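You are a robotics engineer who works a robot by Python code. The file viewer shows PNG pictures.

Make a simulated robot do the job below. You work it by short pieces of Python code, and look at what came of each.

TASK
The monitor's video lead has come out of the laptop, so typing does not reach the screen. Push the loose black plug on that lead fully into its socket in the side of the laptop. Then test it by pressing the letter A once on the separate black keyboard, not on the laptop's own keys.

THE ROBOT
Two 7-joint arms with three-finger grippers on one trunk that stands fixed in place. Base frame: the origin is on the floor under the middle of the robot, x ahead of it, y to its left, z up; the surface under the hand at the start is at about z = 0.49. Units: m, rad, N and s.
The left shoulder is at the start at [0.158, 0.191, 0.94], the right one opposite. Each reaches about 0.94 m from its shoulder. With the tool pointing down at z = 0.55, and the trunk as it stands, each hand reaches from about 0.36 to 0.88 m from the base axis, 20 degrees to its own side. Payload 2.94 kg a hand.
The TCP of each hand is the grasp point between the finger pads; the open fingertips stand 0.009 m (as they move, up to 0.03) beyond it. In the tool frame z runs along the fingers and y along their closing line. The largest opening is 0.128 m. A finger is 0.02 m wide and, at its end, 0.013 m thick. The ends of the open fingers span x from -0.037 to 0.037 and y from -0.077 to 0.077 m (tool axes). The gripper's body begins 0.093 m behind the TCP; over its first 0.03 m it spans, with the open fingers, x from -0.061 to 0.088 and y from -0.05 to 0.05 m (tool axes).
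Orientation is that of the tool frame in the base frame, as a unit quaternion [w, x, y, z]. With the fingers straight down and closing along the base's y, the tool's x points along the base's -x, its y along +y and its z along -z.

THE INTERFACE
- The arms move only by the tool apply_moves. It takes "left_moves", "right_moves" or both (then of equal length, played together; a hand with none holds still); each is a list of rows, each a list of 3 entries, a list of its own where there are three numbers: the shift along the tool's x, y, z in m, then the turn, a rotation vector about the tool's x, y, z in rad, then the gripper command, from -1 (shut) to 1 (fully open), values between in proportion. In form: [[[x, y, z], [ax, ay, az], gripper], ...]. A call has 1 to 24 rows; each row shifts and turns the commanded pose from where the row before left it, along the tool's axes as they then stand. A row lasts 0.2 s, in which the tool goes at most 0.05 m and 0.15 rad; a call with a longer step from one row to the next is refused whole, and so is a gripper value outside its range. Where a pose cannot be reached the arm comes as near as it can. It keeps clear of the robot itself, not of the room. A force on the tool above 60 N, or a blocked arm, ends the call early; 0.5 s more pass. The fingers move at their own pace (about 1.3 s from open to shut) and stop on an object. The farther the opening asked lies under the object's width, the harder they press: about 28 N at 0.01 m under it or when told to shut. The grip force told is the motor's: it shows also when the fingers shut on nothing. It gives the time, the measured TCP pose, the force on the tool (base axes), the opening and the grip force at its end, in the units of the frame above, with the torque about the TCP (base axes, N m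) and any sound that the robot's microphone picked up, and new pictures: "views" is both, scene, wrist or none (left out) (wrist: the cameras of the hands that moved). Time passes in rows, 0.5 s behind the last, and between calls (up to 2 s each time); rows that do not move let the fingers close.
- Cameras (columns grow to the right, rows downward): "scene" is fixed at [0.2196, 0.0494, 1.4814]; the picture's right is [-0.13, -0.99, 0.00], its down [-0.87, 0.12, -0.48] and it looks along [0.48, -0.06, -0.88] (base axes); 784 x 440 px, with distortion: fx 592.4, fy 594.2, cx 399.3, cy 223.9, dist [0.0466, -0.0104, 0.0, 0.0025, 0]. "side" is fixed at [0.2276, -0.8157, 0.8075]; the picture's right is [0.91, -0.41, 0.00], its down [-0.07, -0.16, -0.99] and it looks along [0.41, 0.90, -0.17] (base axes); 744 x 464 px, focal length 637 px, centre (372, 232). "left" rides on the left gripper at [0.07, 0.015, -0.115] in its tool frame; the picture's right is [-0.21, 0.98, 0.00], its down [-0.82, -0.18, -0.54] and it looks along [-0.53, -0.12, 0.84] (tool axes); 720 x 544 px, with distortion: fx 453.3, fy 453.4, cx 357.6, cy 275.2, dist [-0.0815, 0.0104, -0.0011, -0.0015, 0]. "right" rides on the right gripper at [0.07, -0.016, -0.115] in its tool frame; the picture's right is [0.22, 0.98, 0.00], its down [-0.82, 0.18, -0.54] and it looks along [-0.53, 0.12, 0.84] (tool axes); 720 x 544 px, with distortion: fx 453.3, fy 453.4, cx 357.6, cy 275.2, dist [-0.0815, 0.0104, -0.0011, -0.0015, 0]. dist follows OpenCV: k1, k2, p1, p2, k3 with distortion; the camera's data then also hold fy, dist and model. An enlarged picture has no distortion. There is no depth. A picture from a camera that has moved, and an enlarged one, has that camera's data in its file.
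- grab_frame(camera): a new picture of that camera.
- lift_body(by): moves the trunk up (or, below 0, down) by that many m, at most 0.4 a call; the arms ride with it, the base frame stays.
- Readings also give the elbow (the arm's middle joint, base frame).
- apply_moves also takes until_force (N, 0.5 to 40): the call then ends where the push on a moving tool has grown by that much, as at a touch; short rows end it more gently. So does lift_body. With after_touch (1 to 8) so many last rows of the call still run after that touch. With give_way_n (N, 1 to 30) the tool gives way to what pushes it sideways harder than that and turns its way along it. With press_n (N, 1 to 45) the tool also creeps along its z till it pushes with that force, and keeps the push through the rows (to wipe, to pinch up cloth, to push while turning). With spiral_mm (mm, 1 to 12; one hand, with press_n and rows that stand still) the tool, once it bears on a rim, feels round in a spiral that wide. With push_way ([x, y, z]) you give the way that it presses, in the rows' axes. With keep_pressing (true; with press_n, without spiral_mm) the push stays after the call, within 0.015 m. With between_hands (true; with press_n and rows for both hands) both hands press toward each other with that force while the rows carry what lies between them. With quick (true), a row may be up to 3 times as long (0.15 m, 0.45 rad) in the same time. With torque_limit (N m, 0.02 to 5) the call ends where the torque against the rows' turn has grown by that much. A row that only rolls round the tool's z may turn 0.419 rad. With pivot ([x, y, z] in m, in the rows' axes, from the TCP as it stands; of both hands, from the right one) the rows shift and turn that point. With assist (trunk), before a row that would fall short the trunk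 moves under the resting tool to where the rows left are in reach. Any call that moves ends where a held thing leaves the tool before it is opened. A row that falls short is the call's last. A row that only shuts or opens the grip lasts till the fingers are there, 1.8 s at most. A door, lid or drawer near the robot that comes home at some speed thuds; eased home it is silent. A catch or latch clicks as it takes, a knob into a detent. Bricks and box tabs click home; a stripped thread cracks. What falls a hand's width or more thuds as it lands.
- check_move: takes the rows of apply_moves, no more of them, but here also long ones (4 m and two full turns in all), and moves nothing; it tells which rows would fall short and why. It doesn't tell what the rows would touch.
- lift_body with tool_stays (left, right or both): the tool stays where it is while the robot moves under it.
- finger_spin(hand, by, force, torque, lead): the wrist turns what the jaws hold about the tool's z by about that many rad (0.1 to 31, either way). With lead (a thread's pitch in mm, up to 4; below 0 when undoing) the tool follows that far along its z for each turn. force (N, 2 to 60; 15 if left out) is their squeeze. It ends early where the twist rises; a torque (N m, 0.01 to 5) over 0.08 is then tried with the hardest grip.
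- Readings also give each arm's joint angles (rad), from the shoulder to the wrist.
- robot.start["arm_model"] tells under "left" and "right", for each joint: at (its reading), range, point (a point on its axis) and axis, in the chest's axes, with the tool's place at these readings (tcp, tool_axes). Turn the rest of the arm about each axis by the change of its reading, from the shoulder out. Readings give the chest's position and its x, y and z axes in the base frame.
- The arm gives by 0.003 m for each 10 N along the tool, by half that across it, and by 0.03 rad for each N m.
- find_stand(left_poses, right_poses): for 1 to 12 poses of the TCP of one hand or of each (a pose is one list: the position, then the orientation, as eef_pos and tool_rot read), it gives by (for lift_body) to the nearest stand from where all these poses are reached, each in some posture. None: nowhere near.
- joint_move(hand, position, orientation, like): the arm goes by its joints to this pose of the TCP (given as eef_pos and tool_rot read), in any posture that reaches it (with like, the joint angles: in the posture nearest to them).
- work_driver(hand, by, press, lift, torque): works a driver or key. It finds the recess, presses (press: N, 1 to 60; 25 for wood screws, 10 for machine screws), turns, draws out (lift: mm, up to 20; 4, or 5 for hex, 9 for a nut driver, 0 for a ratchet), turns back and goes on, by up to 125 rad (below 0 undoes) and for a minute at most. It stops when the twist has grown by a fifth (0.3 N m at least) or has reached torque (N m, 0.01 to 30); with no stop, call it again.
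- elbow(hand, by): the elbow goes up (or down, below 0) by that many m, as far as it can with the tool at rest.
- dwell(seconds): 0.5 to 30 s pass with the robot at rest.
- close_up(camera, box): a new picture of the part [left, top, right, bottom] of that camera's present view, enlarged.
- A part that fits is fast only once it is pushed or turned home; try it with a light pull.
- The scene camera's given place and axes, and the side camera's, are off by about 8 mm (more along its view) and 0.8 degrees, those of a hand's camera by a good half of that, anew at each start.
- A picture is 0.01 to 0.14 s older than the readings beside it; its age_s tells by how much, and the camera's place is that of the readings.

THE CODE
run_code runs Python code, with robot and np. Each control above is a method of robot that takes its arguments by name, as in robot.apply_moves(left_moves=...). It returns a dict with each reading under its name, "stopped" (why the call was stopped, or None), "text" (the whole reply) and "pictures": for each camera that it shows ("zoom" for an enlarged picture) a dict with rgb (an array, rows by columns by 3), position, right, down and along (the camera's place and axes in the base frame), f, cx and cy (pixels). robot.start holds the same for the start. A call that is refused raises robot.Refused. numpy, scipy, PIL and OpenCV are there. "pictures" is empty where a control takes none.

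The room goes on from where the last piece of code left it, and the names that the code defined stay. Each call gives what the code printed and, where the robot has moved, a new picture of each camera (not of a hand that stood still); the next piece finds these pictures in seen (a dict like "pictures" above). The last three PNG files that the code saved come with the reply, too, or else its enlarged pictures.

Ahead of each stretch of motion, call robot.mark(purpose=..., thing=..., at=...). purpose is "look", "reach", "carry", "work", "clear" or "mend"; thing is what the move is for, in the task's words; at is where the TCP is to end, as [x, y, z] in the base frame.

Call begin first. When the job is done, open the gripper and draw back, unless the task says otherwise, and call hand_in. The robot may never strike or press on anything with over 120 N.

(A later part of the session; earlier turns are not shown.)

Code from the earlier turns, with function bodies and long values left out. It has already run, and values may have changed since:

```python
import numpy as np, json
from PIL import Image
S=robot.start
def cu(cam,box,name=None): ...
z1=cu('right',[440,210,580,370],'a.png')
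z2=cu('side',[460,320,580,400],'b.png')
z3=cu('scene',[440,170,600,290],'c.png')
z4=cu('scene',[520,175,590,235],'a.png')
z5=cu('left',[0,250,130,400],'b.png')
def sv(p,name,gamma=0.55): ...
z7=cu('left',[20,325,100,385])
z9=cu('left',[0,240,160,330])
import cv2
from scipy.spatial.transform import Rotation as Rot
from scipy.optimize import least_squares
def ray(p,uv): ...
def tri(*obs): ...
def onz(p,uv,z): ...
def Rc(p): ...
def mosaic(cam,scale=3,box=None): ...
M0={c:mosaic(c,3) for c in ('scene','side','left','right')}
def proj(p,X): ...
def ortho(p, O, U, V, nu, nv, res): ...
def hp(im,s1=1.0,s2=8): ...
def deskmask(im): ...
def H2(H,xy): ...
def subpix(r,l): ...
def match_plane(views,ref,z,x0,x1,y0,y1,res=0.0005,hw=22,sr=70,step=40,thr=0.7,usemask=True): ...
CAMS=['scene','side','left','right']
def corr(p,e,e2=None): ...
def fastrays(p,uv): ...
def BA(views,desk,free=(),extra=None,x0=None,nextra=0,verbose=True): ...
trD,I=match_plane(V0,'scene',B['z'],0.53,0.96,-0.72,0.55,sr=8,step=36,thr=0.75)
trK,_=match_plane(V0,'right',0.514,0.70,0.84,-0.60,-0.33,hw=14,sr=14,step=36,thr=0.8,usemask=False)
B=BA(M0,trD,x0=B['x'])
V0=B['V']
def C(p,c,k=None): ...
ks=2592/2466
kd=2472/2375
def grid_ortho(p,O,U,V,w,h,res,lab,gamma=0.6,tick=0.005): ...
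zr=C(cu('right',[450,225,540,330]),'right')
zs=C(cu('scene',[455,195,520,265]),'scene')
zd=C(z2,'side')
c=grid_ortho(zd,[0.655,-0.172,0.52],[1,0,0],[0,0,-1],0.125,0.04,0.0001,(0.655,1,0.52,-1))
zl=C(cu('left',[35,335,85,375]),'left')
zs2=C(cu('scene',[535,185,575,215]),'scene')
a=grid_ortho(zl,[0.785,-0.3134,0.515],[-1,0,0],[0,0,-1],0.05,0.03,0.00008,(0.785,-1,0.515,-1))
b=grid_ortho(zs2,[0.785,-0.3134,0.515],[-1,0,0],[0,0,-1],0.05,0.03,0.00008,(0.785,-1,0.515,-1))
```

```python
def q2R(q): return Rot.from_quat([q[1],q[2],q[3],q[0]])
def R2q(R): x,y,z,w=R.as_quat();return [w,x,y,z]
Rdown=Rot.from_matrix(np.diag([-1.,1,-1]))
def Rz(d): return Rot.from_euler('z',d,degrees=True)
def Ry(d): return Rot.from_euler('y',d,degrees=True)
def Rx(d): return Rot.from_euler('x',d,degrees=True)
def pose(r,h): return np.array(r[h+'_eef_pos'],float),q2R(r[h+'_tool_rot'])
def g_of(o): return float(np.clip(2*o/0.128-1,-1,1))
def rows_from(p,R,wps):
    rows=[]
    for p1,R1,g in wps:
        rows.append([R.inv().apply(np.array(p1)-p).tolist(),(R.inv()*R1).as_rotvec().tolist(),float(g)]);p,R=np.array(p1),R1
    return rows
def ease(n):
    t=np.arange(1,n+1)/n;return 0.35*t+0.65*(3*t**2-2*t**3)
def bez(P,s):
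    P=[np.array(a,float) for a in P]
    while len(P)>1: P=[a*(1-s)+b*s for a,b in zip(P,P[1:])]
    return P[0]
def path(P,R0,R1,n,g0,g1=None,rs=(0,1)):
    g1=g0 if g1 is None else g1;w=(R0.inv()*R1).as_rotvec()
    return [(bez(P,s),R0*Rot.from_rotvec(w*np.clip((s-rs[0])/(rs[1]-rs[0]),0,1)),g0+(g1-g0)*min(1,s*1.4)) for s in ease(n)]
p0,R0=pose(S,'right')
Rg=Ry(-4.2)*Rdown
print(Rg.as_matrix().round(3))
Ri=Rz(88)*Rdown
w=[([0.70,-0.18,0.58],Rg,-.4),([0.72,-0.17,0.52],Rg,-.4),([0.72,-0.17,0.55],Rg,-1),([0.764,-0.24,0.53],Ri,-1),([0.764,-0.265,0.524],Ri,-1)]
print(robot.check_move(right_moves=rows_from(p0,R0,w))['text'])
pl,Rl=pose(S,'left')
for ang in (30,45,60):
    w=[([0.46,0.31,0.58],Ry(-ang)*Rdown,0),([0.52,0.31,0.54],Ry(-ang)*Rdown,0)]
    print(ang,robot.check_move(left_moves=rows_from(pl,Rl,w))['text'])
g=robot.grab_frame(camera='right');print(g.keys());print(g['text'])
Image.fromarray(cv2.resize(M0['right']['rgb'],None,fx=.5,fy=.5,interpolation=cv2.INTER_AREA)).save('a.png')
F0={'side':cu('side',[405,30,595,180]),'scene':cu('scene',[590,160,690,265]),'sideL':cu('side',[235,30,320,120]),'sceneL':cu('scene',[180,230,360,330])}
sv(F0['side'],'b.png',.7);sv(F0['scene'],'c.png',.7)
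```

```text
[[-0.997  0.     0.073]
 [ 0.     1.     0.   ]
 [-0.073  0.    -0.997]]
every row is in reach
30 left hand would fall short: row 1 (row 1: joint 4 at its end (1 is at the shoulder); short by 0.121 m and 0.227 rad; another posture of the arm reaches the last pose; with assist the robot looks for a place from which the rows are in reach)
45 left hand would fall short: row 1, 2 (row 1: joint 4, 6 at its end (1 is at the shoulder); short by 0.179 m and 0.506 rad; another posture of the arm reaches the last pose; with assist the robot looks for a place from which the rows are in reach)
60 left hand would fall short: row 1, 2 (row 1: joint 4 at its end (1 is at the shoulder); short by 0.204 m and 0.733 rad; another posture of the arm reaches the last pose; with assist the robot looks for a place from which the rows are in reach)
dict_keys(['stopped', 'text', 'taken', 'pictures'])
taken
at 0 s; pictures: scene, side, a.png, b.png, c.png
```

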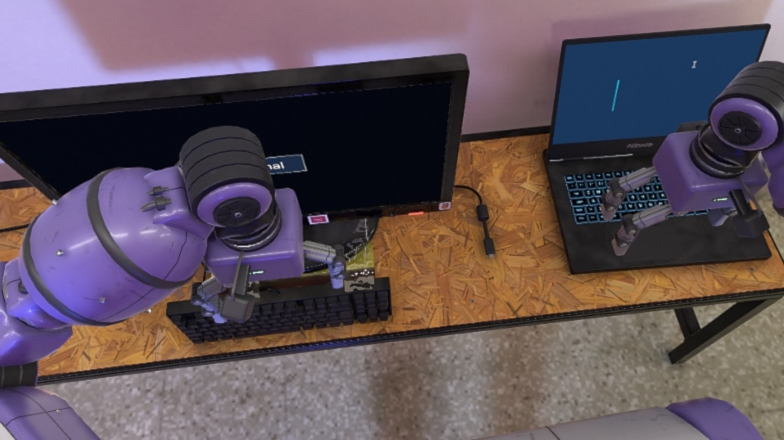

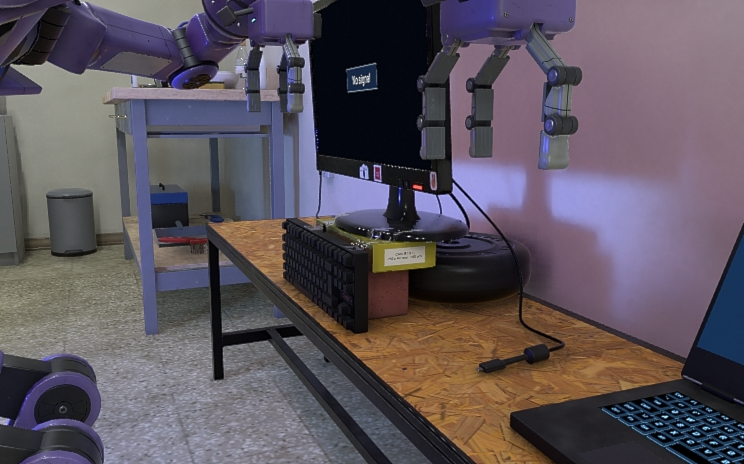

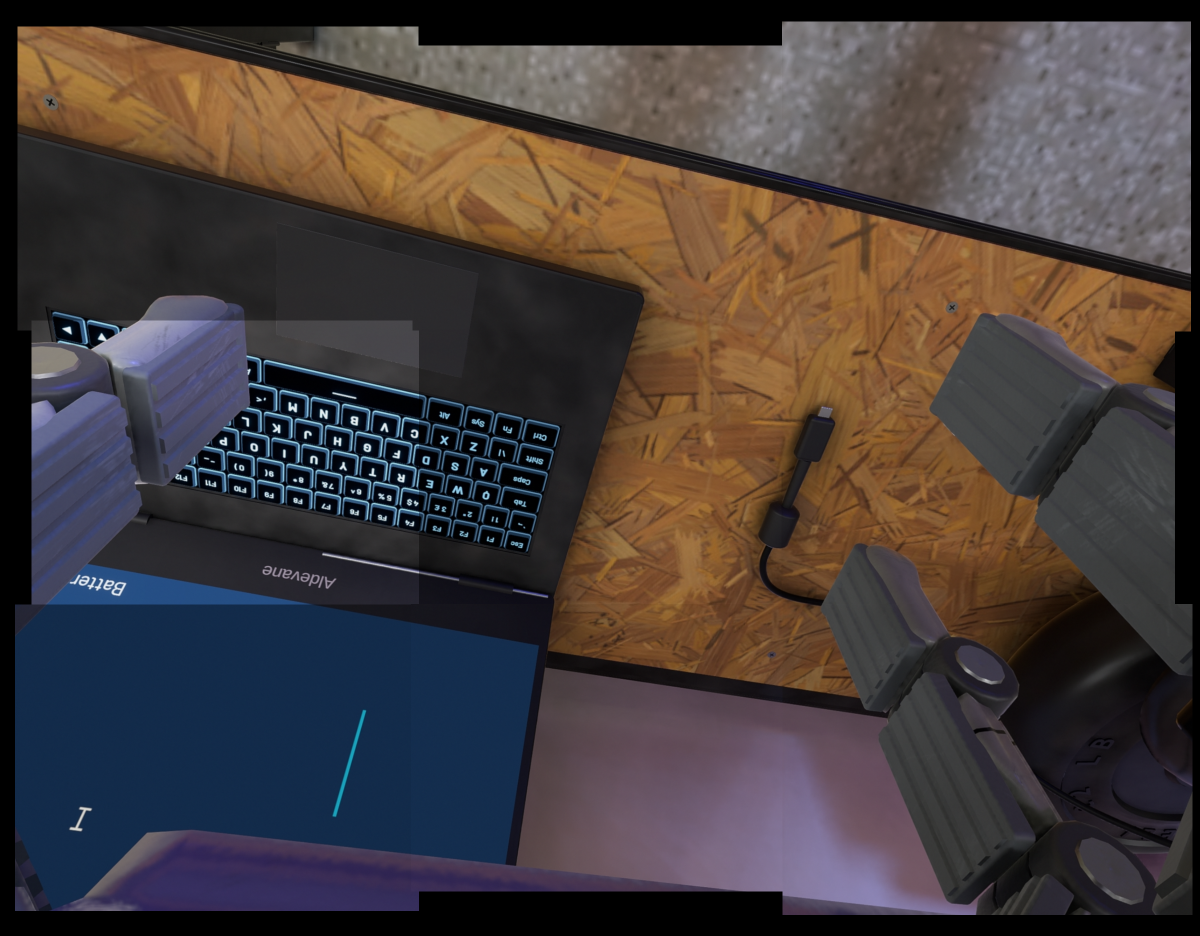

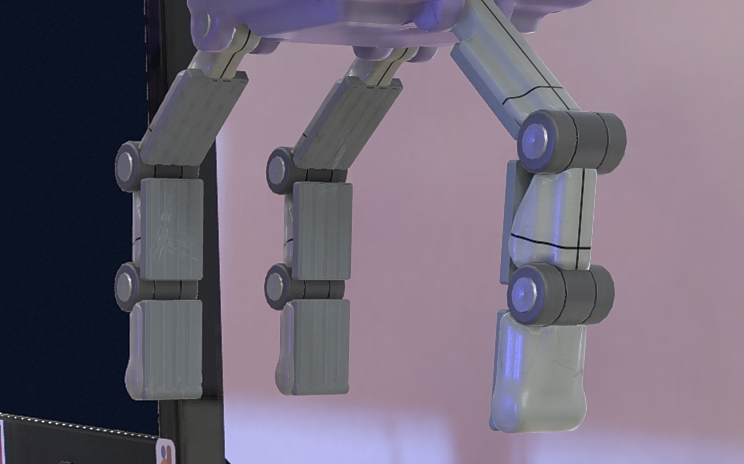

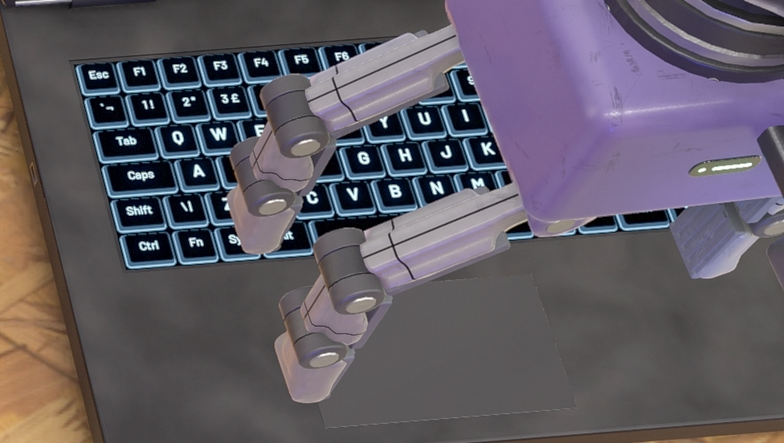

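```python
sd_=C(F0['side'],'side');sc_=C(F0['scene'],'scene');rr_=V0['right'];ll_=V0['left']
def tool(X,p=p0,R=R0): return (R.inv().apply(np.array(X)-p)*1000).round(1)
for n,o in dict(f1d=[(sd_,(123,286)),(sc_,(325,358))],f1m=[(sd_,(123,166)),(sc_,(362,302))],
   f2d=[(sd_,(273,287)),(sc_,(272,207)),(rr_,(1961,1329))],f2m=[(sd_,(275,171)),(sc_,(308,146)),(rr_,(2219,1739))],
   thd=[(sd_,(523,295)),(rr_,(70,719))],
   f1pad=[(sd_,(200,398)),(rr_,(1864,820))],f2pad=[(sd_,(348,393)),(rr_,(1645,1210))]).items():
    X,e=tri(*o);print(n,tool(X),e)
sv(F0['sideL'],'a.png',.7);sv(F0['sceneL'],'b.png',.7)
```

```text
f1d [ 40.   74.5 -22.6] [0.0001, 0.0001]
f1m [ 40.   75.3 -58.6] [0.0004, 0.0004]
f2d [-14.   74.6 -22.3] [0.0002, 0.0004, 0.0006]
f2m [-13.9  74.8 -58.4] [0.0006, 0.0002, 0.0005]
thd [ 13.5 -79.4 -22.3] [0.0004, 0.0004]
f1pad [18.2 63.7 11.5] [0.0001, 0.0001]
f2pad [-35.4  62.6  11.1] [0.0001, 0.0001]
at 0 s; pictures: a.png, b.png
```

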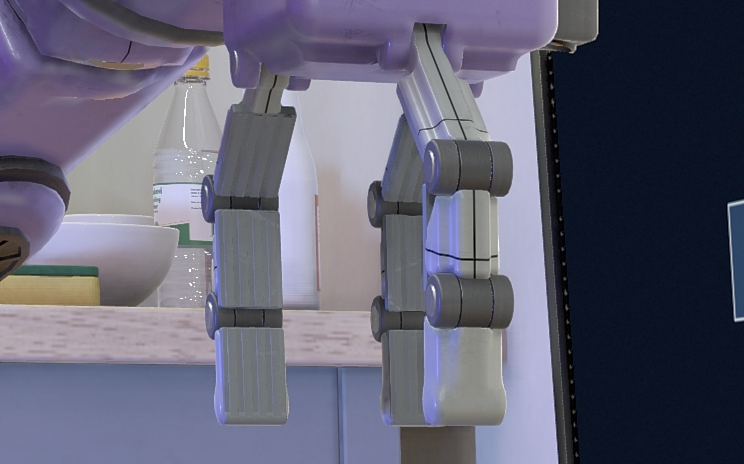

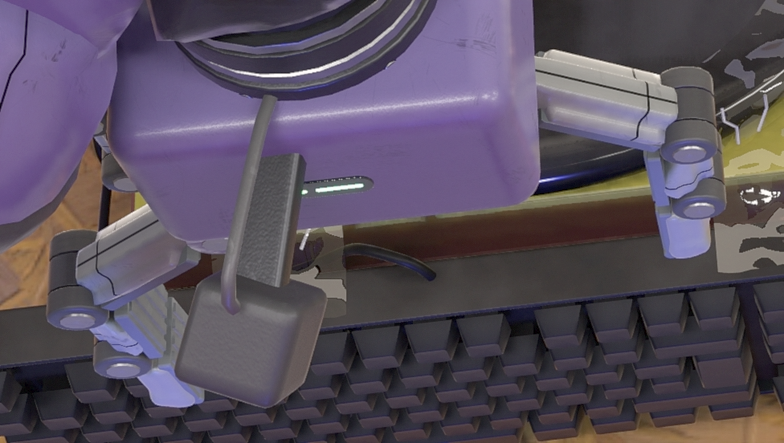

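```python
kl=2400/2184
pl0,Rl0=pose(S,'left')
def tomos(z,m,uv): return np.array([(uv[0]-z['cx'])/z['f']*m['f']+m['cx'],(uv[1]-z['cy'])/z['f']*m['f']+m['cy']])
FO=[]
def add(view,z,pR,d,k=1):
    for n,uv in d.items(): FO.append((view,tomos(z,M0[view],np.array(uv)*k),pR,n))
add('side',F0['side'],(p0,R0),dict(f1d=(123,286),f1m=(123,166),f2d=(273,287),f2m=(275,171),thd=(523,295),thm=(534,141),f1p=(202,400),f2p=(350,395)))
add('scene',F0['scene'],(p0,R0),dict(f1d=(325,359),f1m=(362,303),f2d=(272,208),f2m=(308,147)))
add('right',M0['right'],(p0,R0),dict(f2d=(1961,1329),f2m=(2219,1739),f1p=(1858,822),f2p=(1640,1208)))
add('side',F0['sideL'],(pl0,Rl0),dict(f1d=(210,315),f1m=(206,199),f2d=(375,318),f2m=(372,204),thd=(431,301),thm=(430,167)))
add('scene',F0['sceneL'],(pl0,Rl0),dict(f1m=(76,321),f1d=(119,371),thm=(690,155),thd=(699,212)))
add('left',M0['left'],(pl0,Rl0),dict(f1d=(2029,411),f2d=(1924,978),thd=(338,1030),thm=(88,1343)),kl)
def fpt(n,ex):
    x={'f1':.027,'f2':-.027,'th':0}[n[:2]];s=-1 if n[:2]=='th' else 1
    if n[2]=='p': return np.array([x-.010,.064,.009])
    return np.array([x+.0125+ex[0],s*(.077+ex[1]),-.025+ex[2]-(n[2]=='m')*(.036+ex[3])])
def extra(V,ex,z):
    r=[]
    for v,uv,(p,R),n in FO:
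        X=p+R.apply(fpt(n,ex));d=fastrays(V[v],uv[None])[0];w=X-V[v]['position']
        r+=list((w-d*(d@w))/0.0005)
    return r
B=BA(M0,trD,extra=extra,nextra=4);V0=B['V']
print(B['ex'],np.abs(B['xr']).max()*.5,np.std(B['xr'])*.5)
print('tip',tri((C(z1,'right'),(354,77)),(C(z2,'side'),(123,284)),(C(z3,'scene'),(289,323)),(C(z9,'left'),(535,256))))
print('sock',tri((C(z4,'scene'),(384,193)),(C(z7,'left'),(382,322))))
print('ferrite',tri((C(z1,'right'),(247,337)),(C(z2,'side'),(468,196)),(C(z3,'scene'),(255,157))))
print('A',tri((C(z4,'scene'),(673,189)),(C(z5,'left'),(116,420))))
print('mon corner',tri((V0['scene'],(1401*ks,713*ks)),(V0['side'],(1378*kd,677*kd))))
o,d=ray(V0['scene'],(1452*ks,316*ks));print('mon top',o+d*(0.652-o[0])/d[0])
a=grid_ortho(V0['right'],[0.60,-0.28,B['z']+0.0205],[1,0,0],[0,-1,0],0.30,0.07,0.00025,(0.60,1,-0.28,-1),tick=.01)
b=grid_ortho(V0['side'],[0.60,-0.28,B['z']+0.0205],[1,0,0],[0,-1,0],0.30,0.07,0.00025,(0.60,1,-0.28,-1),tick=.01)
c=grid_ortho(V0['scene'],[0.60,-0.28,B['z']+0.0205],[1,0,0],[0,-1,0],0.30,0.07,0.00025,(0.60,1,-0.28,-1),tick=.01)
Image.fromarray(np.vstack([a,b,c])).save('a.png')
```

```text
scene [  2.4   0.1 -11.9  -2.8 -13.4  -8. ] +- [0.7 0.6 0.6 0.5 0.8 0.5]
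side [  2.1  -6.6   4.1 -10.2  -9.5  -5.7] +- [0.5 0.3 0.6 0.2 0.6 0.2]
left [-2.7 -1.4 -5.4  2.7 -0.7 -1.8] +- [0.3 0.4 0.5 1.  1.  0.9]
right [ 2.3  6.5  8.6 -3.1  2.4 -0.7] +- [0.3 0.4 0.5 1.  1.  0.9]
z 0.4911 +- 0.0003 med res mm 0.016928086668414888 n 297
[-1.07915621e-03 -2.31249085e-05  4.33093162e-04 -5.67557587e-05] 0.8049879576567665 0.3030960938922997
tip (array([ 0.662 , -0.1694,  0.4969]), [0.0002, 0.0001, 0.0005, 0.0005])
sock (array([ 0.7627, -0.3098,  0.5027]), [0.0002, 0.0002])
ferrite (array([ 0.7544, -0.169 ,  0.5031]), [0.0003, 0.0002, 0.0002])
A (array([ 0.7497, -0.3807,  0.5116]), [0.0002, 0.0002])
mon corner (array([ 0.6525, -0.0775,  0.7084]), [0.0001, 0.0001])
mon top [ 0.652      -0.07598573  1.00985988]
at 0 s; pictures: a.png
```

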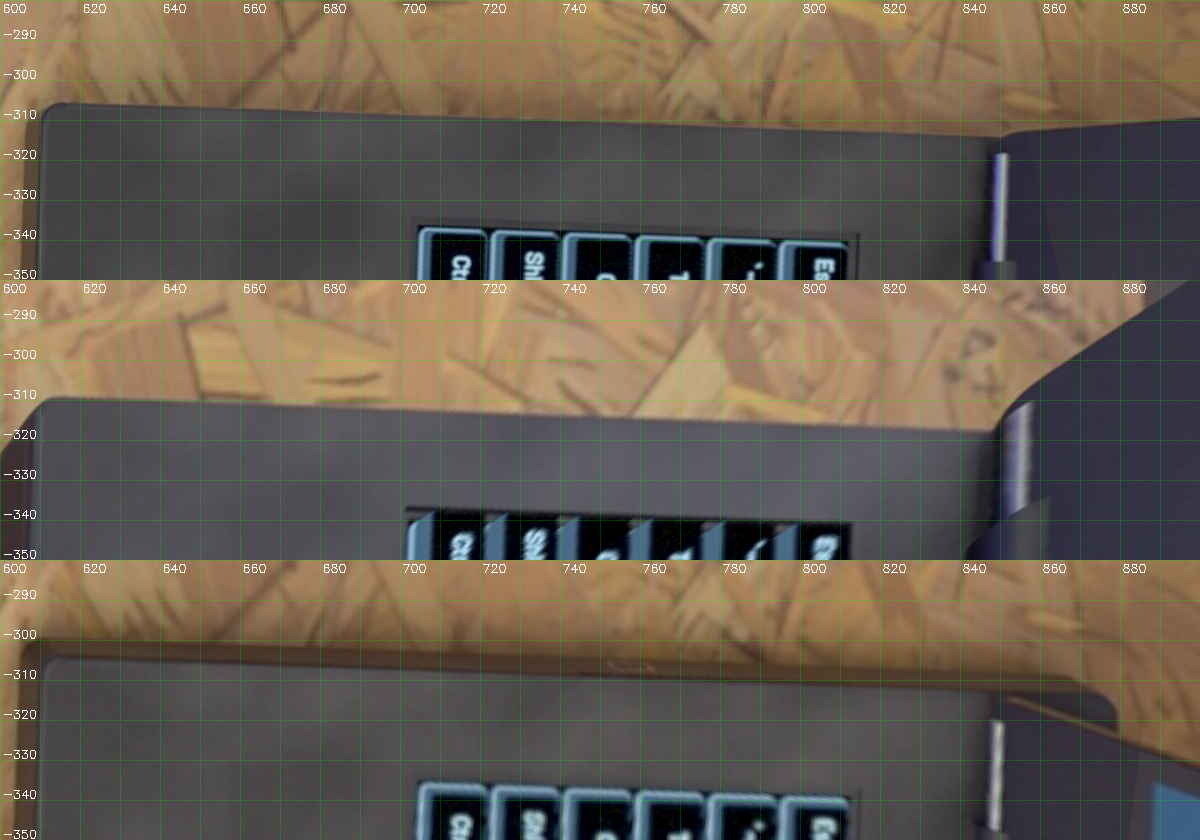

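```python
def show(r,h='right'):
    p,R=pose(r,h)
    print('stop:',r['stopped'],'| pos',p,'| eul',(R*Rdown.inv()).as_euler('ZYX',degrees=True).round(2),'| F',r[h+'_wrist_force'],'T',r[h+'_torque'],'| open',r[h+'_opening'],r[h+'_gripper_force'],'| elbow',r[h+'_elbow'],'q',r[h+'_joint angles'])
tgt=[0.708,-0.171,0.57]
robot.mark(purpose='reach',thing='loose black plug of the video lead',at=tgt)
w=path([p0,[0.68,-0.19,0.68],tgt],R0,Rg,12,1,g_of(0.042))
r=robot.apply_moves(right_moves=rows_from(p0,R0,w));show(r);print(r['text'])
r1=r
```

```text
stop: None | pos [ 0.7076 -0.1705  0.5702] | eul [-0.11 -4.24  0.  ] | F [0.6, 0.1, 0.4] T [0.03, -0.02, -0.02] | open 0.0425 0.1 | elbow [0.4313, -0.3881, 0.7969] q [1.564, 0.976, -0.773, 1.527, 1.112, -1.588, 0.784]
clock: 2.9
left_eef_pos: [0.5105, 0.1649, 0.8249]
left_tool_rot: [-0.001, 0.001, 1.0, 0.0]
left_wrist_force: [0.0, -1.0, -0.3]
left_torque: [0.03, 0.0, 0.05]
left_opening: 0.128
left_gripper_force: 0.2
left_joint angles: [1.766, 1.283, -0.51, 2.199, 1.766, -2.011, 1.34]
left_elbow: [0.4137, 0.4533, 0.9153]
right_eef_pos: [0.7076, -0.1705, 0.5702]
right_tool_rot: [0.037, 0.001, 0.999, 0.0]
right_wrist_force: [0.6, 0.1, 0.4]
right_torque: [0.03, -0.02, -0.02]
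right_opening: 0.0425
right_gripper_force: 0.1
right_joint angles: [1.564, 0.976, -0.773, 1.527, 1.112, -1.588, 0.784]
right_elbow: [0.4313, -0.3881, 0.7969]
right joints allow a turn about the tool's z of: [2.618, -1.047]
trunk travel left (down, up): [-0.154, 0.393]
chest position: [0.1111, -0.0001, 0.9484]
chest axes: [[0.7395, 0.0, -0.6732], [0.0, 1.0, 0.0], [0.6732, 0.0, 0.7395]]
at 3 s; pictures: scene, right, side
```

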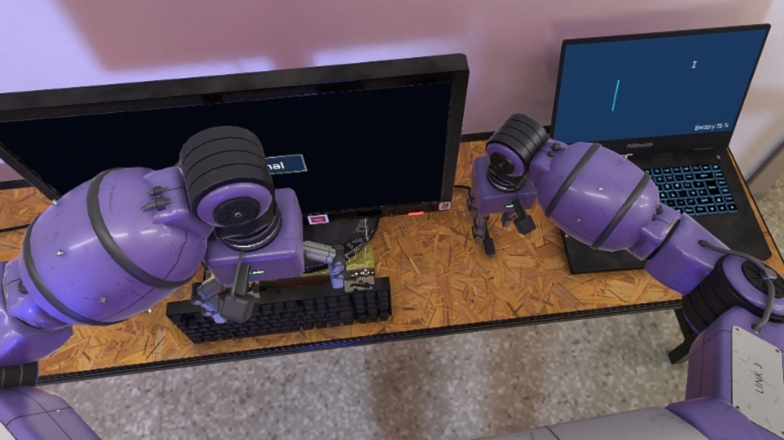

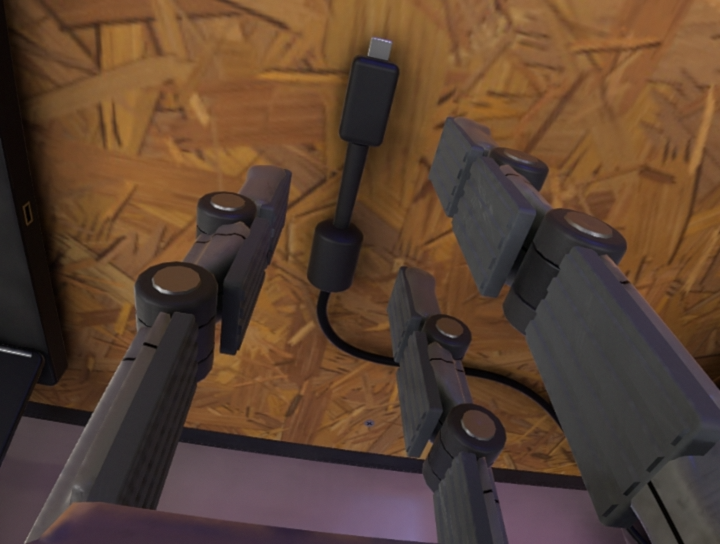

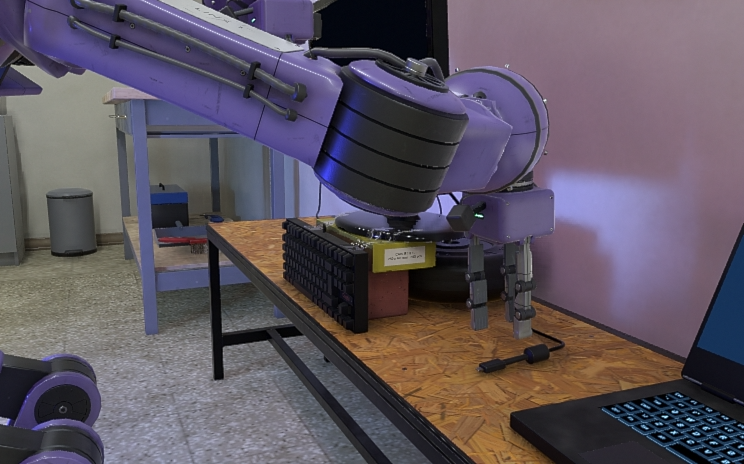

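```python
p1,R1=pose(r1,'right')
w=[([0.721,-0.166,0.525],Rg,-.4),([0.721,-0.166,0.545],Rg,-1)]+path([[0.721,-0.166,0.545],[0.765,-0.235,0.535]],Rg,Ri,16,-1)+[([0.764,-0.262,0.528],Ri,-1)]
print(robot.check_move(right_moves=rows_from(p1,R1,w))['text'])
M1=mosaic('right',2)
F1={'side':cu('side',[440,270,580,380]),'scene':cu('scene',[450,180,540,260]),'sock':cu('right',[0,185,70,245])}
sv(F1['side'],'a.png',.7);sv(F1['sock'],'b.png',.5);sv(M1,'c.png',.7)
```

```text
every row is in reach
at 3 s; pictures: scene, side, a.png, b.png, c.png
```

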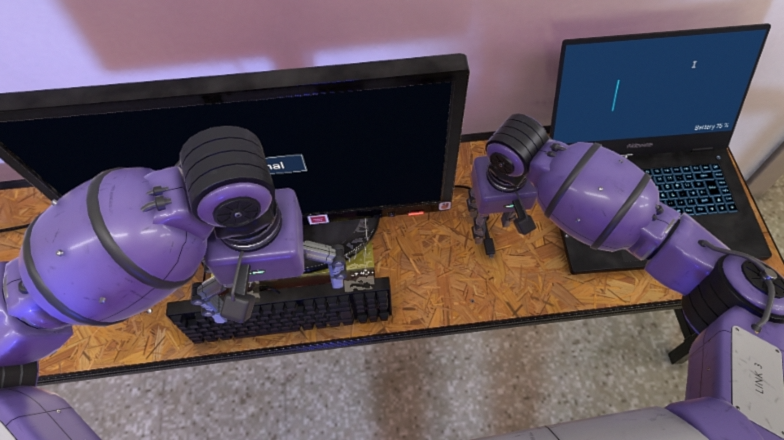

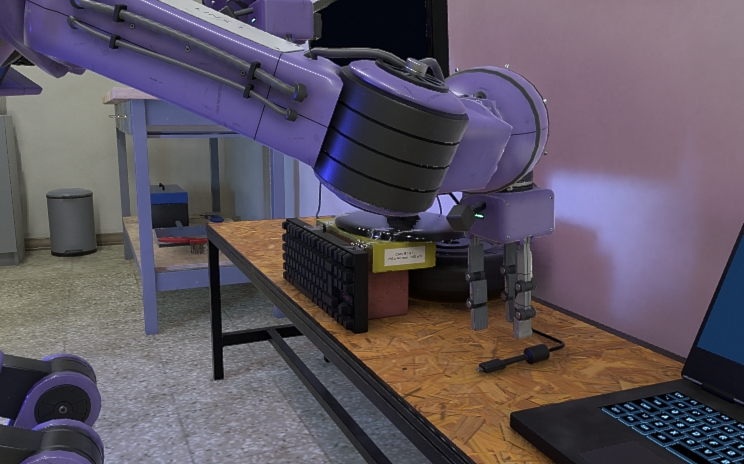

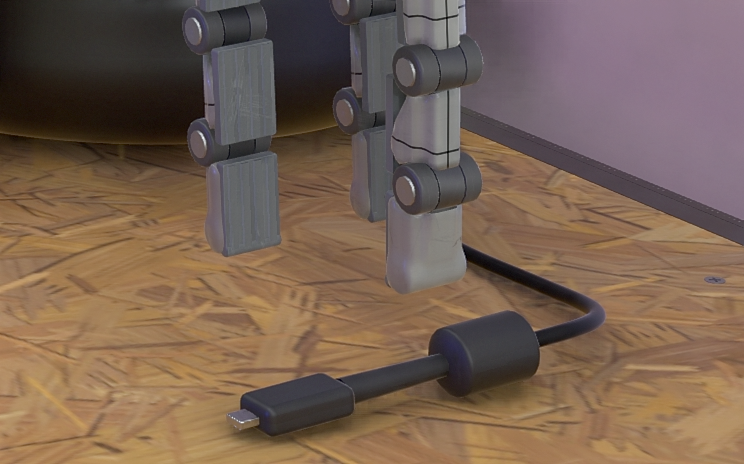

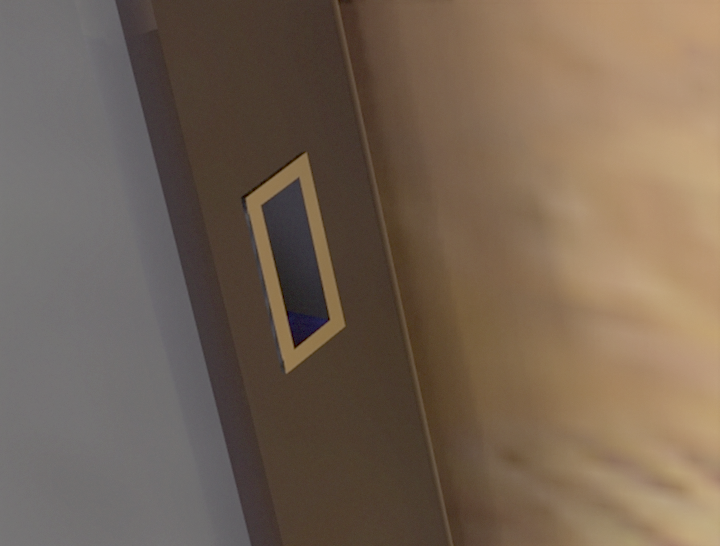

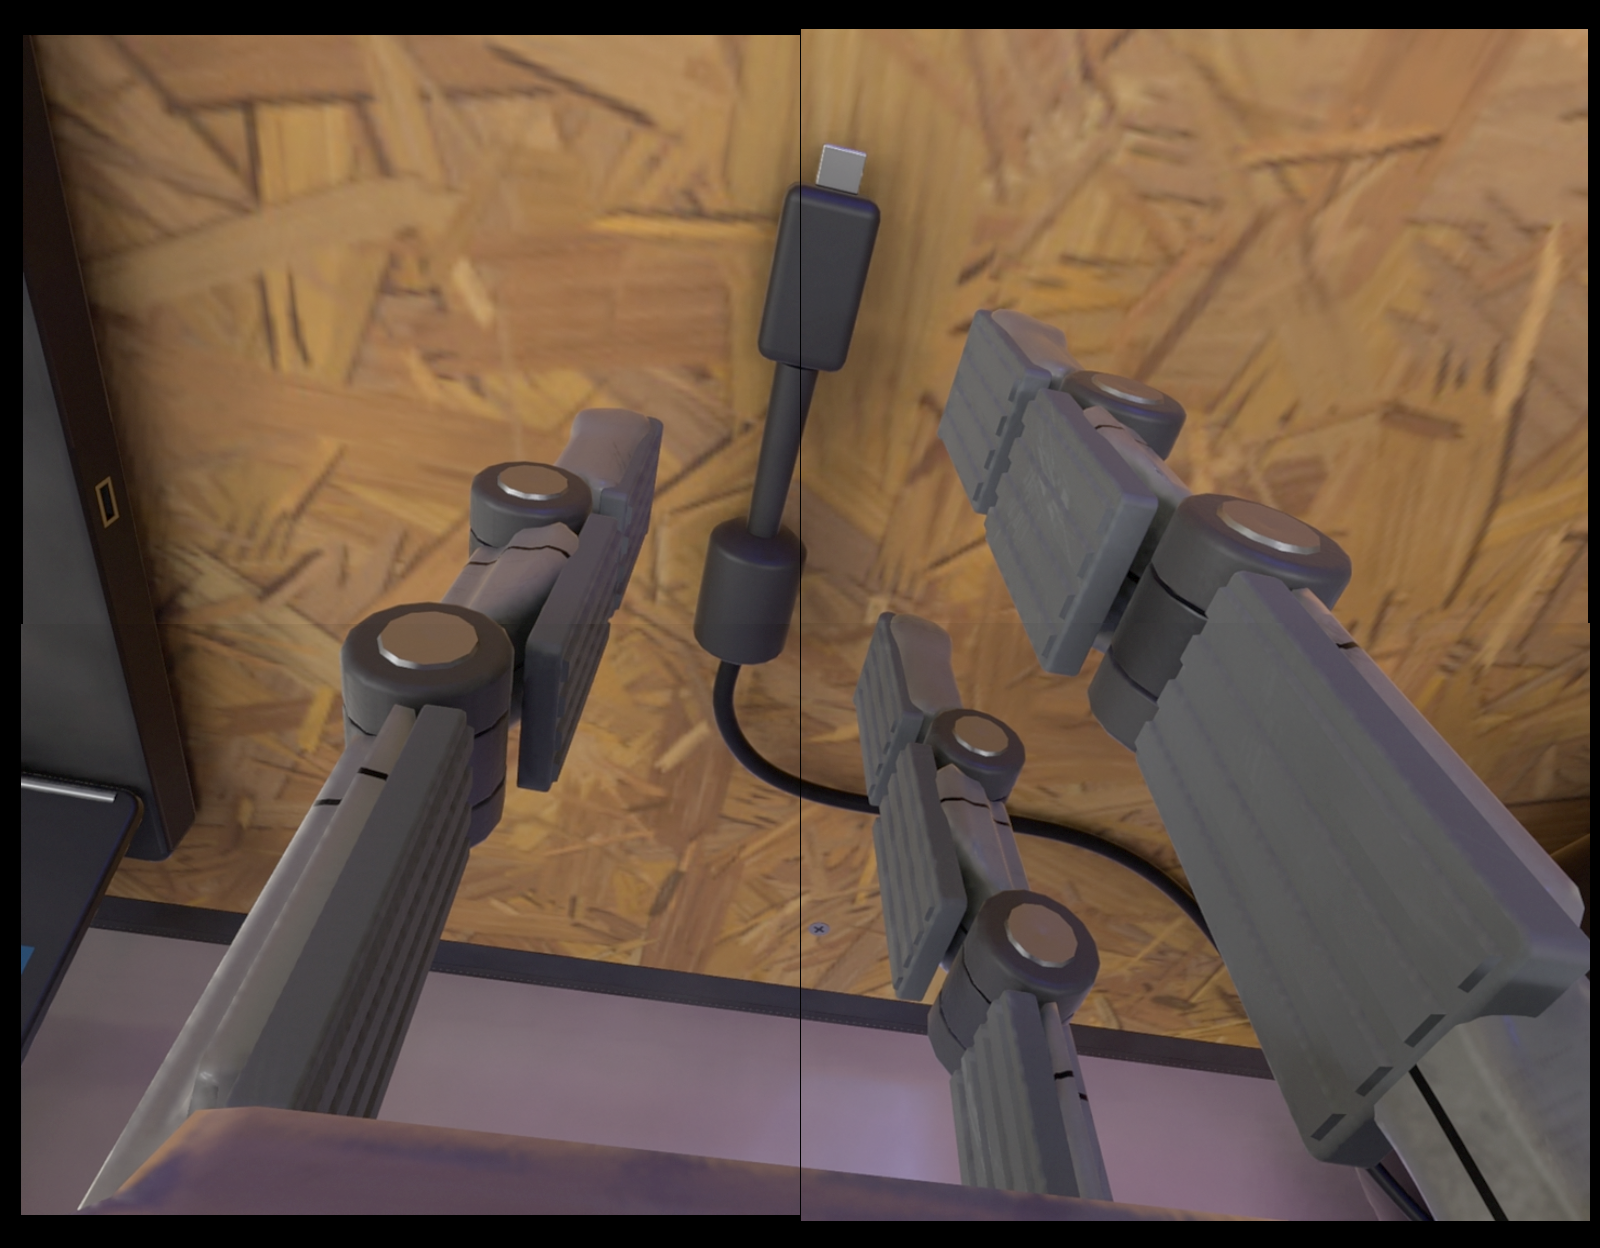

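```python
VW=dict(M0);VW['r1']=M1
Vc=dict(V0);Vc['r1']=corr(M1,B['E']['right'])
trD,I=match_plane(Vc,'scene',B['z'],0.53,0.96,-0.72,0.55,sr=10,step=36,thr=0.75)
print({k:sum(k in t['ob'] for t in trD) for k in Vc})
FO1=[]
def add1(view,z,pR,d):
    for n,uv in d.items(): FO1.append((view,tomos(z,VW[view],np.array(uv)),pR,n))
add1('r1',M1,(p1,R1),dict(f1d=(1125,388),f1m=(1270,524),f2d=(981,733),f2m=(1042,933),thd=(532,480),thm=(427,637)))
add1('side',F1['side'],(p1,R1),dict(f1d=(197,143),f1m=(192,30),f2d=(343,112),thd=(404,190),thm=(404,73)))
def extra1(V,ex,z):
    r=extra(V,ex,z)
    for v,uv,(p,R),n in FO1:
        t=fpt(n,ex);t[1]-=np.sign(t[1])*(0.064-0.02125-ex[4]);t[2]+=0.018+ex[5]
        X=p+R.apply(t);d=fastrays(V[v],uv[None])[0];w=X-V[v]['position']
        r+=list((w-d*(d@w))/0.0003)
    return r
B=BA(VW,trD,extra=extra1,nextra=6,x0=B['x'][:29]);V0=B['V']
print(B['ex'],np.abs(B['xr']).max(),np.std(B['xr']))
m1=V0['r1'];s1=C(F1['side'],'side');k1=C(F1['sock'],'right','r1')
print('tip',tri((C(z1,'right'),(354,77)),(C(z2,'side'),(123,284)),(C(z3,'scene'),(289,323)),(m1,(845,149))))
print('sock',tri((C(z4,'scene'),(384,193)),(C(z7,'left'),(382,322)),(k1,(296,264))))
print('ferrite',tri((C(z1,'right'),(247,337)),(C(z2,'side'),(468,196)),(C(z3,'scene'),(255,157)),(m1,(750,592))))
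print('f1 pad front corner',tool(tri((s1,(227,257)),(m1,(976,312)))[0],p1,R1))
print('f1 pad rear corner',tool(tri((s1,(281,245)),(m1,(938,435)))[0],p1,R1))
def onplane(p,uv,P,n):
    o,d=ray(p,uv);return o+d*((np.array(P)-o)@n)/(d@n)
nI=Rz(-2.1).apply([0,-1,0])
sk=tri((C(z7,'left'),(382,322)),(k1,(296,264)))[0];print(sk)
for uv in [(245,199),(306,152),(345,326),(286,374),(261,206),(299,177),(330,320),(294,349)]: print(onplane(k1,uv,sk,nI).round(4))
a=grid_ortho(m1,[0.655,-0.15,0.5005],[1,0,0],[0,-1,0],0.125,0.04,0.0001,(0.655,1,-0.15,-1))
c=grid_ortho(C(z2,'side'),[0.655,-0.1693,0.52],[1,0,0],[0,0,-1],0.125,0.04,0.0001,(0.655,1,0.52,-1))
Image.fromarray(np.vstack([a,c])).save('a.png')
```

```text
{'scene': 306, 'side': 227, 'left': 128, 'right': 243, 'r1': 73}
scene [  2.1   0.9 -14.1  -1.9 -12.9  -7.3] +- [0.5 0.5 0.5 0.4 0.6 0.4]
side [  1.1  -6.8   1.6 -10.2  -8.3  -5.9] +- [0.4 0.3 0.4 0.2 0.4 0.2]
left [-2.6 -1.6 -6.1  1.9 -0.8 -1.1] +- [0.3 0.4 0.4 1.  0.9 0.9]
right [ 1.5  5.9  7.4 -3.6  1.3  0.1] +- [0.2 0.3 0.4 0.8 0.8 0.7]
z 0.4908 +- 0.0003 med res mm 0.01986454668510135 n 306
[-4.76153767e-04 -2.32856501e-04 -1.84691522e-04  9.77531978e-05
  5.41053095e-04  2.46872534e-03] 2.3242319945058765 0.8590182011362612
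tip (array([ 0.6619, -0.1701,  0.4968]), [0.0001, 0.0001, 0.0003, 0.0002])
sock (array([ 0.763 , -0.3108,  0.5025]), [0.0002, 0.0002, 0.0001])
ferrite (array([ 0.7549, -0.1696,  0.5028]), [0.0002, 0.0002, 0.0003, 0.0003])
f1 pad front corner [37.3 22.  28.6]
f1 pad rear corner [17.5 22.3 29. ]
[ 0.7634 -0.3111  0.5021]
[ 0.7581 -0.3109  0.5046]
[ 0.7581 -0.3109  0.4997]
[ 0.7685 -0.3113  0.4997]
[ 0.7685 -0.3113  0.5046]
[ 0.759  -0.3109  0.5036]
[ 0.759  -0.3109  0.5006]
[ 0.7676 -0.3113  0.5006]
[ 0.7676 -0.3113  0.5037]
at 3 s; pictures: a.png
```

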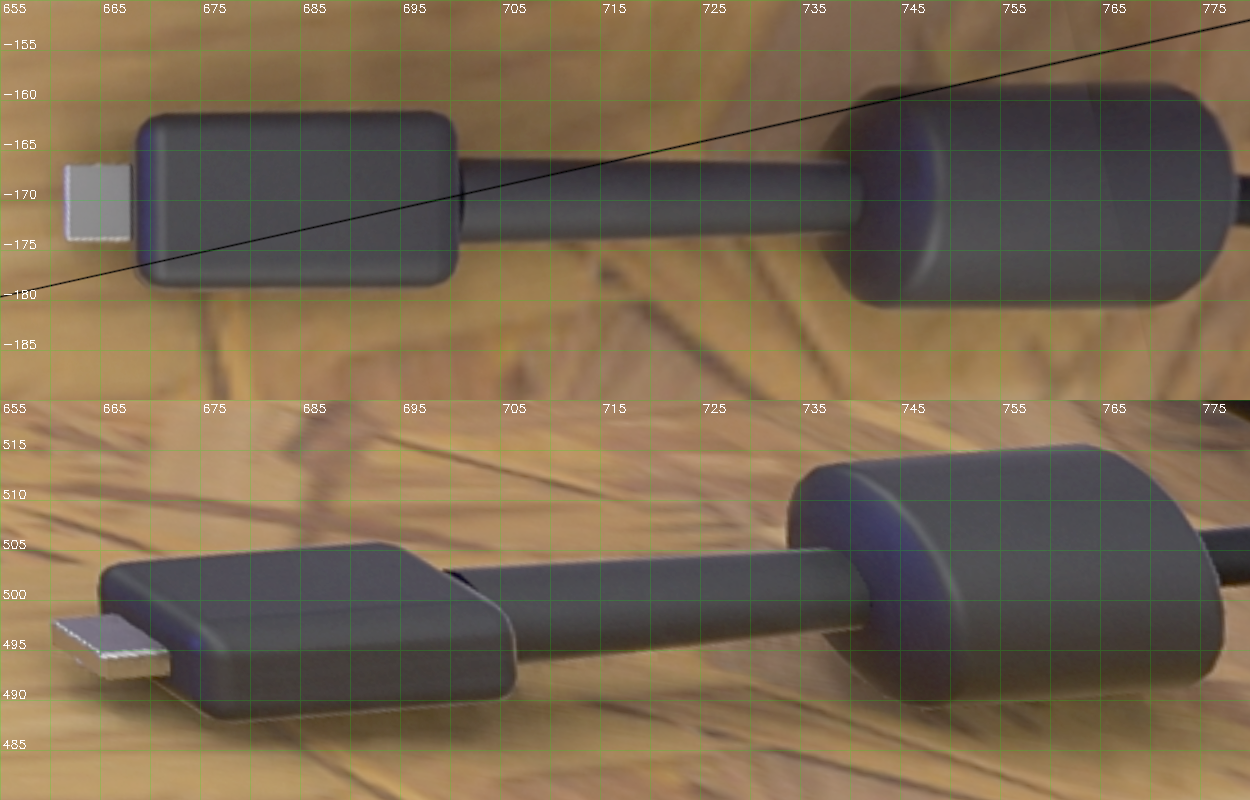

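```python
Rg2=Rz(1.5)*Ry(-4.4)*Rdown
tgt=[0.7172,-0.1669,0.5248]
robot.mark(purpose='reach',thing='loose black plug of the video lead',at=tgt)
w=path([p1,[0.716,-0.167,0.548],tgt],R1,Rg2,6,g_of(0.042),g_of(0.036))
rows=rows_from(p1,R1,w)+[[[0,0,0],[0,0,0],-1]]
r=robot.apply_moves(right_moves=rows);show(r);r2=r
p2,R2=pose(r2,'right')
F2={'side':cu('side',[460,310,580,385]),'right':cu('right',[280,0,520,180])}
sv(F2['side'],'a.png',.7);sv(F2['right'],'b.png',.7)
```

```text
stop: None | pos [ 0.718  -0.1663  0.5243] | eul [ 1.6  -4.36  0.05] | F [0.6, 0.0, -0.2] T [-0.01, 0.0, -0.02] | open 0.0144 28.1 | elbow [0.4323, -0.371, 0.7828] q [1.548, 0.922, -0.822, 1.419, 1.073, -1.494, 0.714]
at 5 s; pictures: scene, right, side, a.png, b.png
```

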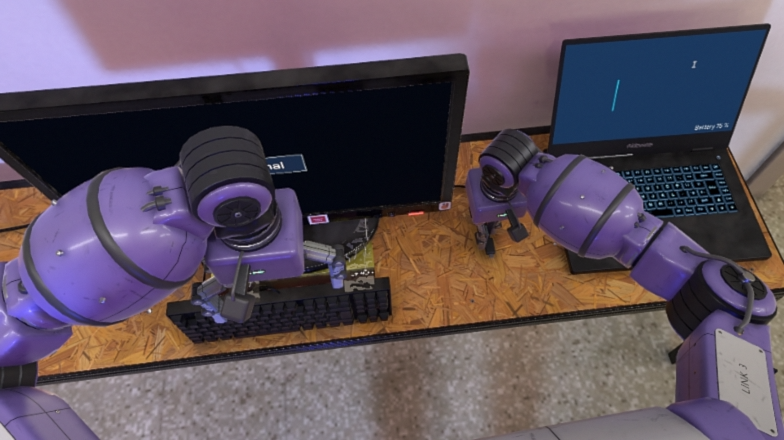

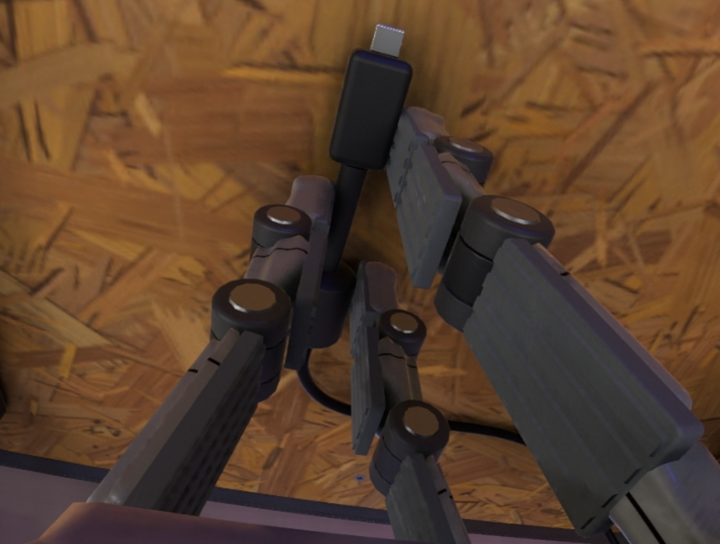

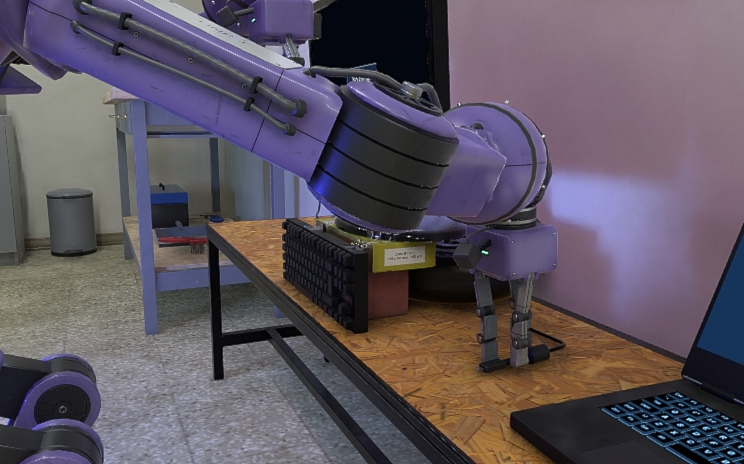

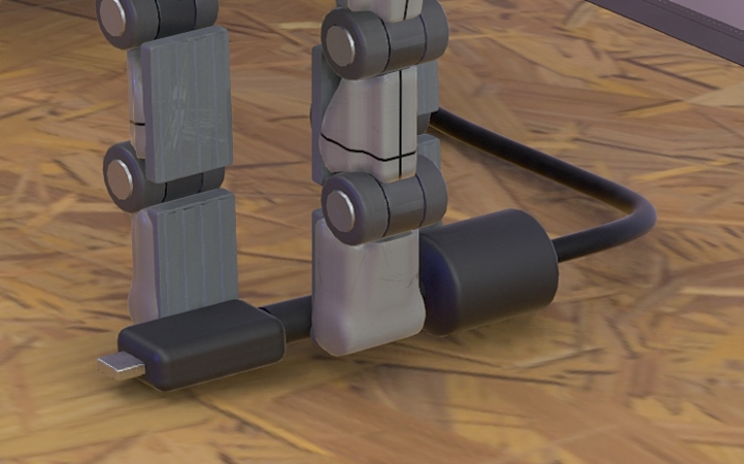

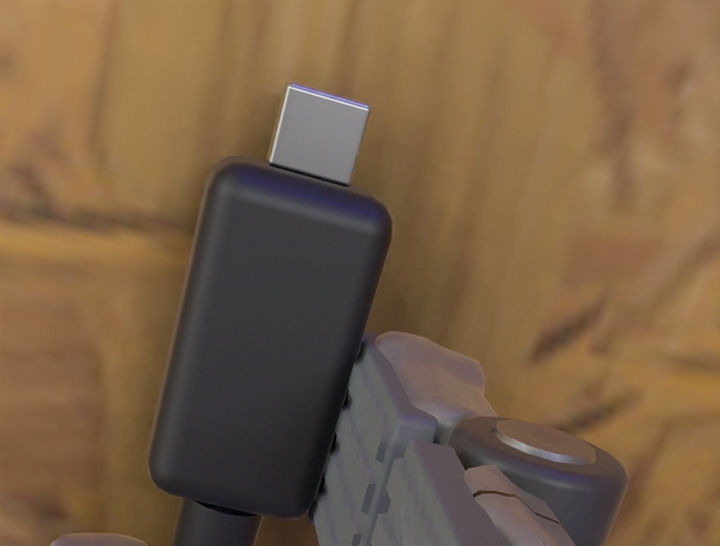

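```python
ZD=B['z'];EE=B['E']
def localize(m,cam='right',ref='scene',area=(0.56,0.93,-0.31,-0.04),verbose=True):
    e2=np.zeros(6)
    for it in range(2):
        v=corr(m,EE[cam],e2)
        tr,_=match_plane({'ref':V0[ref],'v':v},'ref',ZD,*area,sr=10,step=24,thr=0.8)
        X=np.array([t['X'] for t in tr]);uv=np.array([t['ob']['v'] for t in tr])
        def f(e): return np.r_[(proj(corr(m,EE[cam],e),X)-uv).ravel()/0.5,e[:3]/0.001,e[3:]/0.003]
        so=least_squares(f,e2,x_scale=1e-3,loss='soft_l1');e2=so.x
    if verbose: print('localize n',len(tr),(e2*1000).round(2),'med px',np.median(abs(so.fun))*.5)
    return e2
M2=mosaic('right',1);e2=localize(M2)
rr=corr(F2['right'],EE['right'],e2);ss=corr(F2['side'],EE['side'])
pts={}
for n,a,b in [('front -y',(288,85),(116,372)),('front +y',(369,106),(97,358)),('rear -y',(269,162),(145,365))]:
    X,e=tri((rr,a),(ss,b));pts[n]=X;print(n,X,e,tool(X,p2,R2))
# picture in the tool frame
O=p2+R2.apply([0.065,-0.018,0.0205])
a=grid_ortho(rr,O,R2.apply([-1,0,0]),R2.apply([0,1,0]),0.055,0.03,0.00005,(0.065,-1,-0.018,1))
Image.fromarray(a).save('a.png')
```

```text
localize n 126 [-0.3  -0.72  1.39 -0.65 -0.41  0.42] med px 0.06484247955076228
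front -y [ 0.6622 -0.1737  0.4966] [0.0002, 0.0002] [57.9 -5.9 23.4]
front +y [ 0.6622 -0.1663  0.4968] [0.0, 0.0] [57.7  1.5 23.2]
rear -y [ 0.6688 -0.1739  0.4971] [0.0001, 0.0001] [51.3 -6.2 23.4]
at 5 s; pictures: a.png
```

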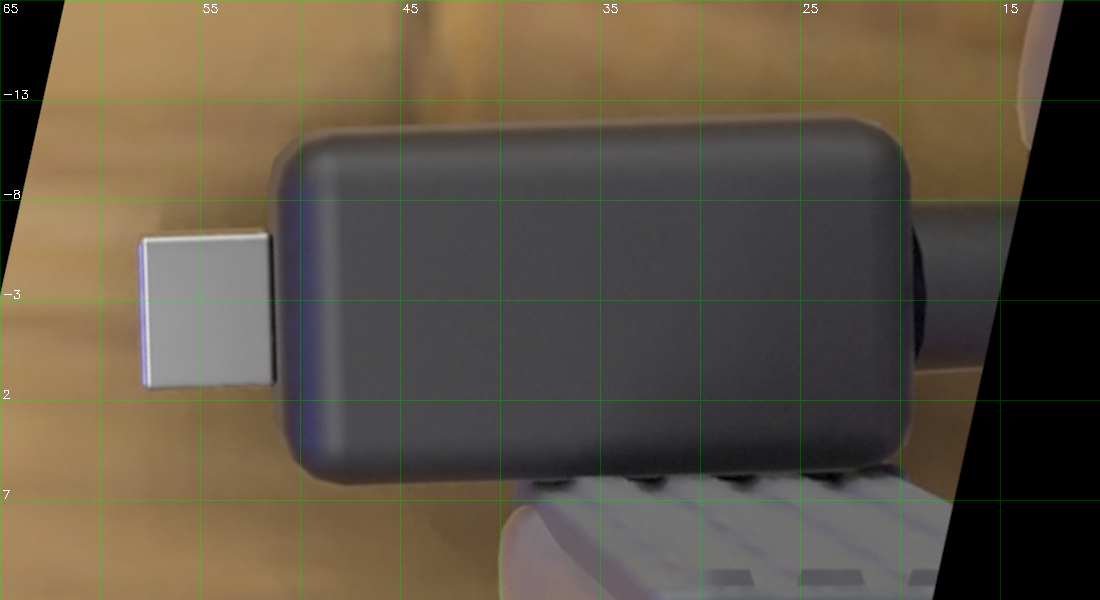

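```python
SK=np.array([0.7633,-0.3111,0.50215])
tipT=np.array([0.0578,-0.0022,0.0244])
Ri=Rz(89.7)*Rdown
tgt=SK-nI*0.017+[0,0,0.002]-Ri.apply(tipT);print(tgt)
w=path([p2,p2+[0,0,0.035],tgt+[0,0.02,0.02],tgt],R2,Ri,18,-1,rs=(0.06,0.95))
rows=rows_from(p2,R2,w);print(max(np.linalg.norm(a[1]) for a in rows))
c=robot.check_move(right_moves=rows)['text'];print(c)
if 'every row' in c:
    robot.mark(purpose='carry',thing='black plug to the socket in the side of the laptop',at=tgt.tolist())
    r=robot.apply_moves(right_moves=rows);show(r);r3=r
    p3,R3=pose(r3,'right')
    F3={'side':cu('side',[550,335,670,410]),'right':cu('right',[280,0,520,180]),'left':cu('left',[20,320,130,400])}
    sv(F3['side'],'a.png',.7);sv(F3['right'],'b.png',.7);sv(F3['left'],'c.png',.6)
```

```text
[ 0.76202561 -0.23630069  0.52855   ]
0.12690622232335338
every row is in reach
stop: None | pos [ 0.7608 -0.2365  0.5273] | eul [ 8.968e+01 -8.000e-02  8.000e-02] | F [-0.4, -0.2, 0.5] T [-0.02, 0.01, -0.03] | open 0.0144 27.8 | elbow [0.4453, -0.3595, 0.7873] q [1.602, 0.883, -0.719, 1.094, 1.091, -1.546, -1.119]
at 9 s; pictures: scene, right, side, a.png, b.png, c.png
```

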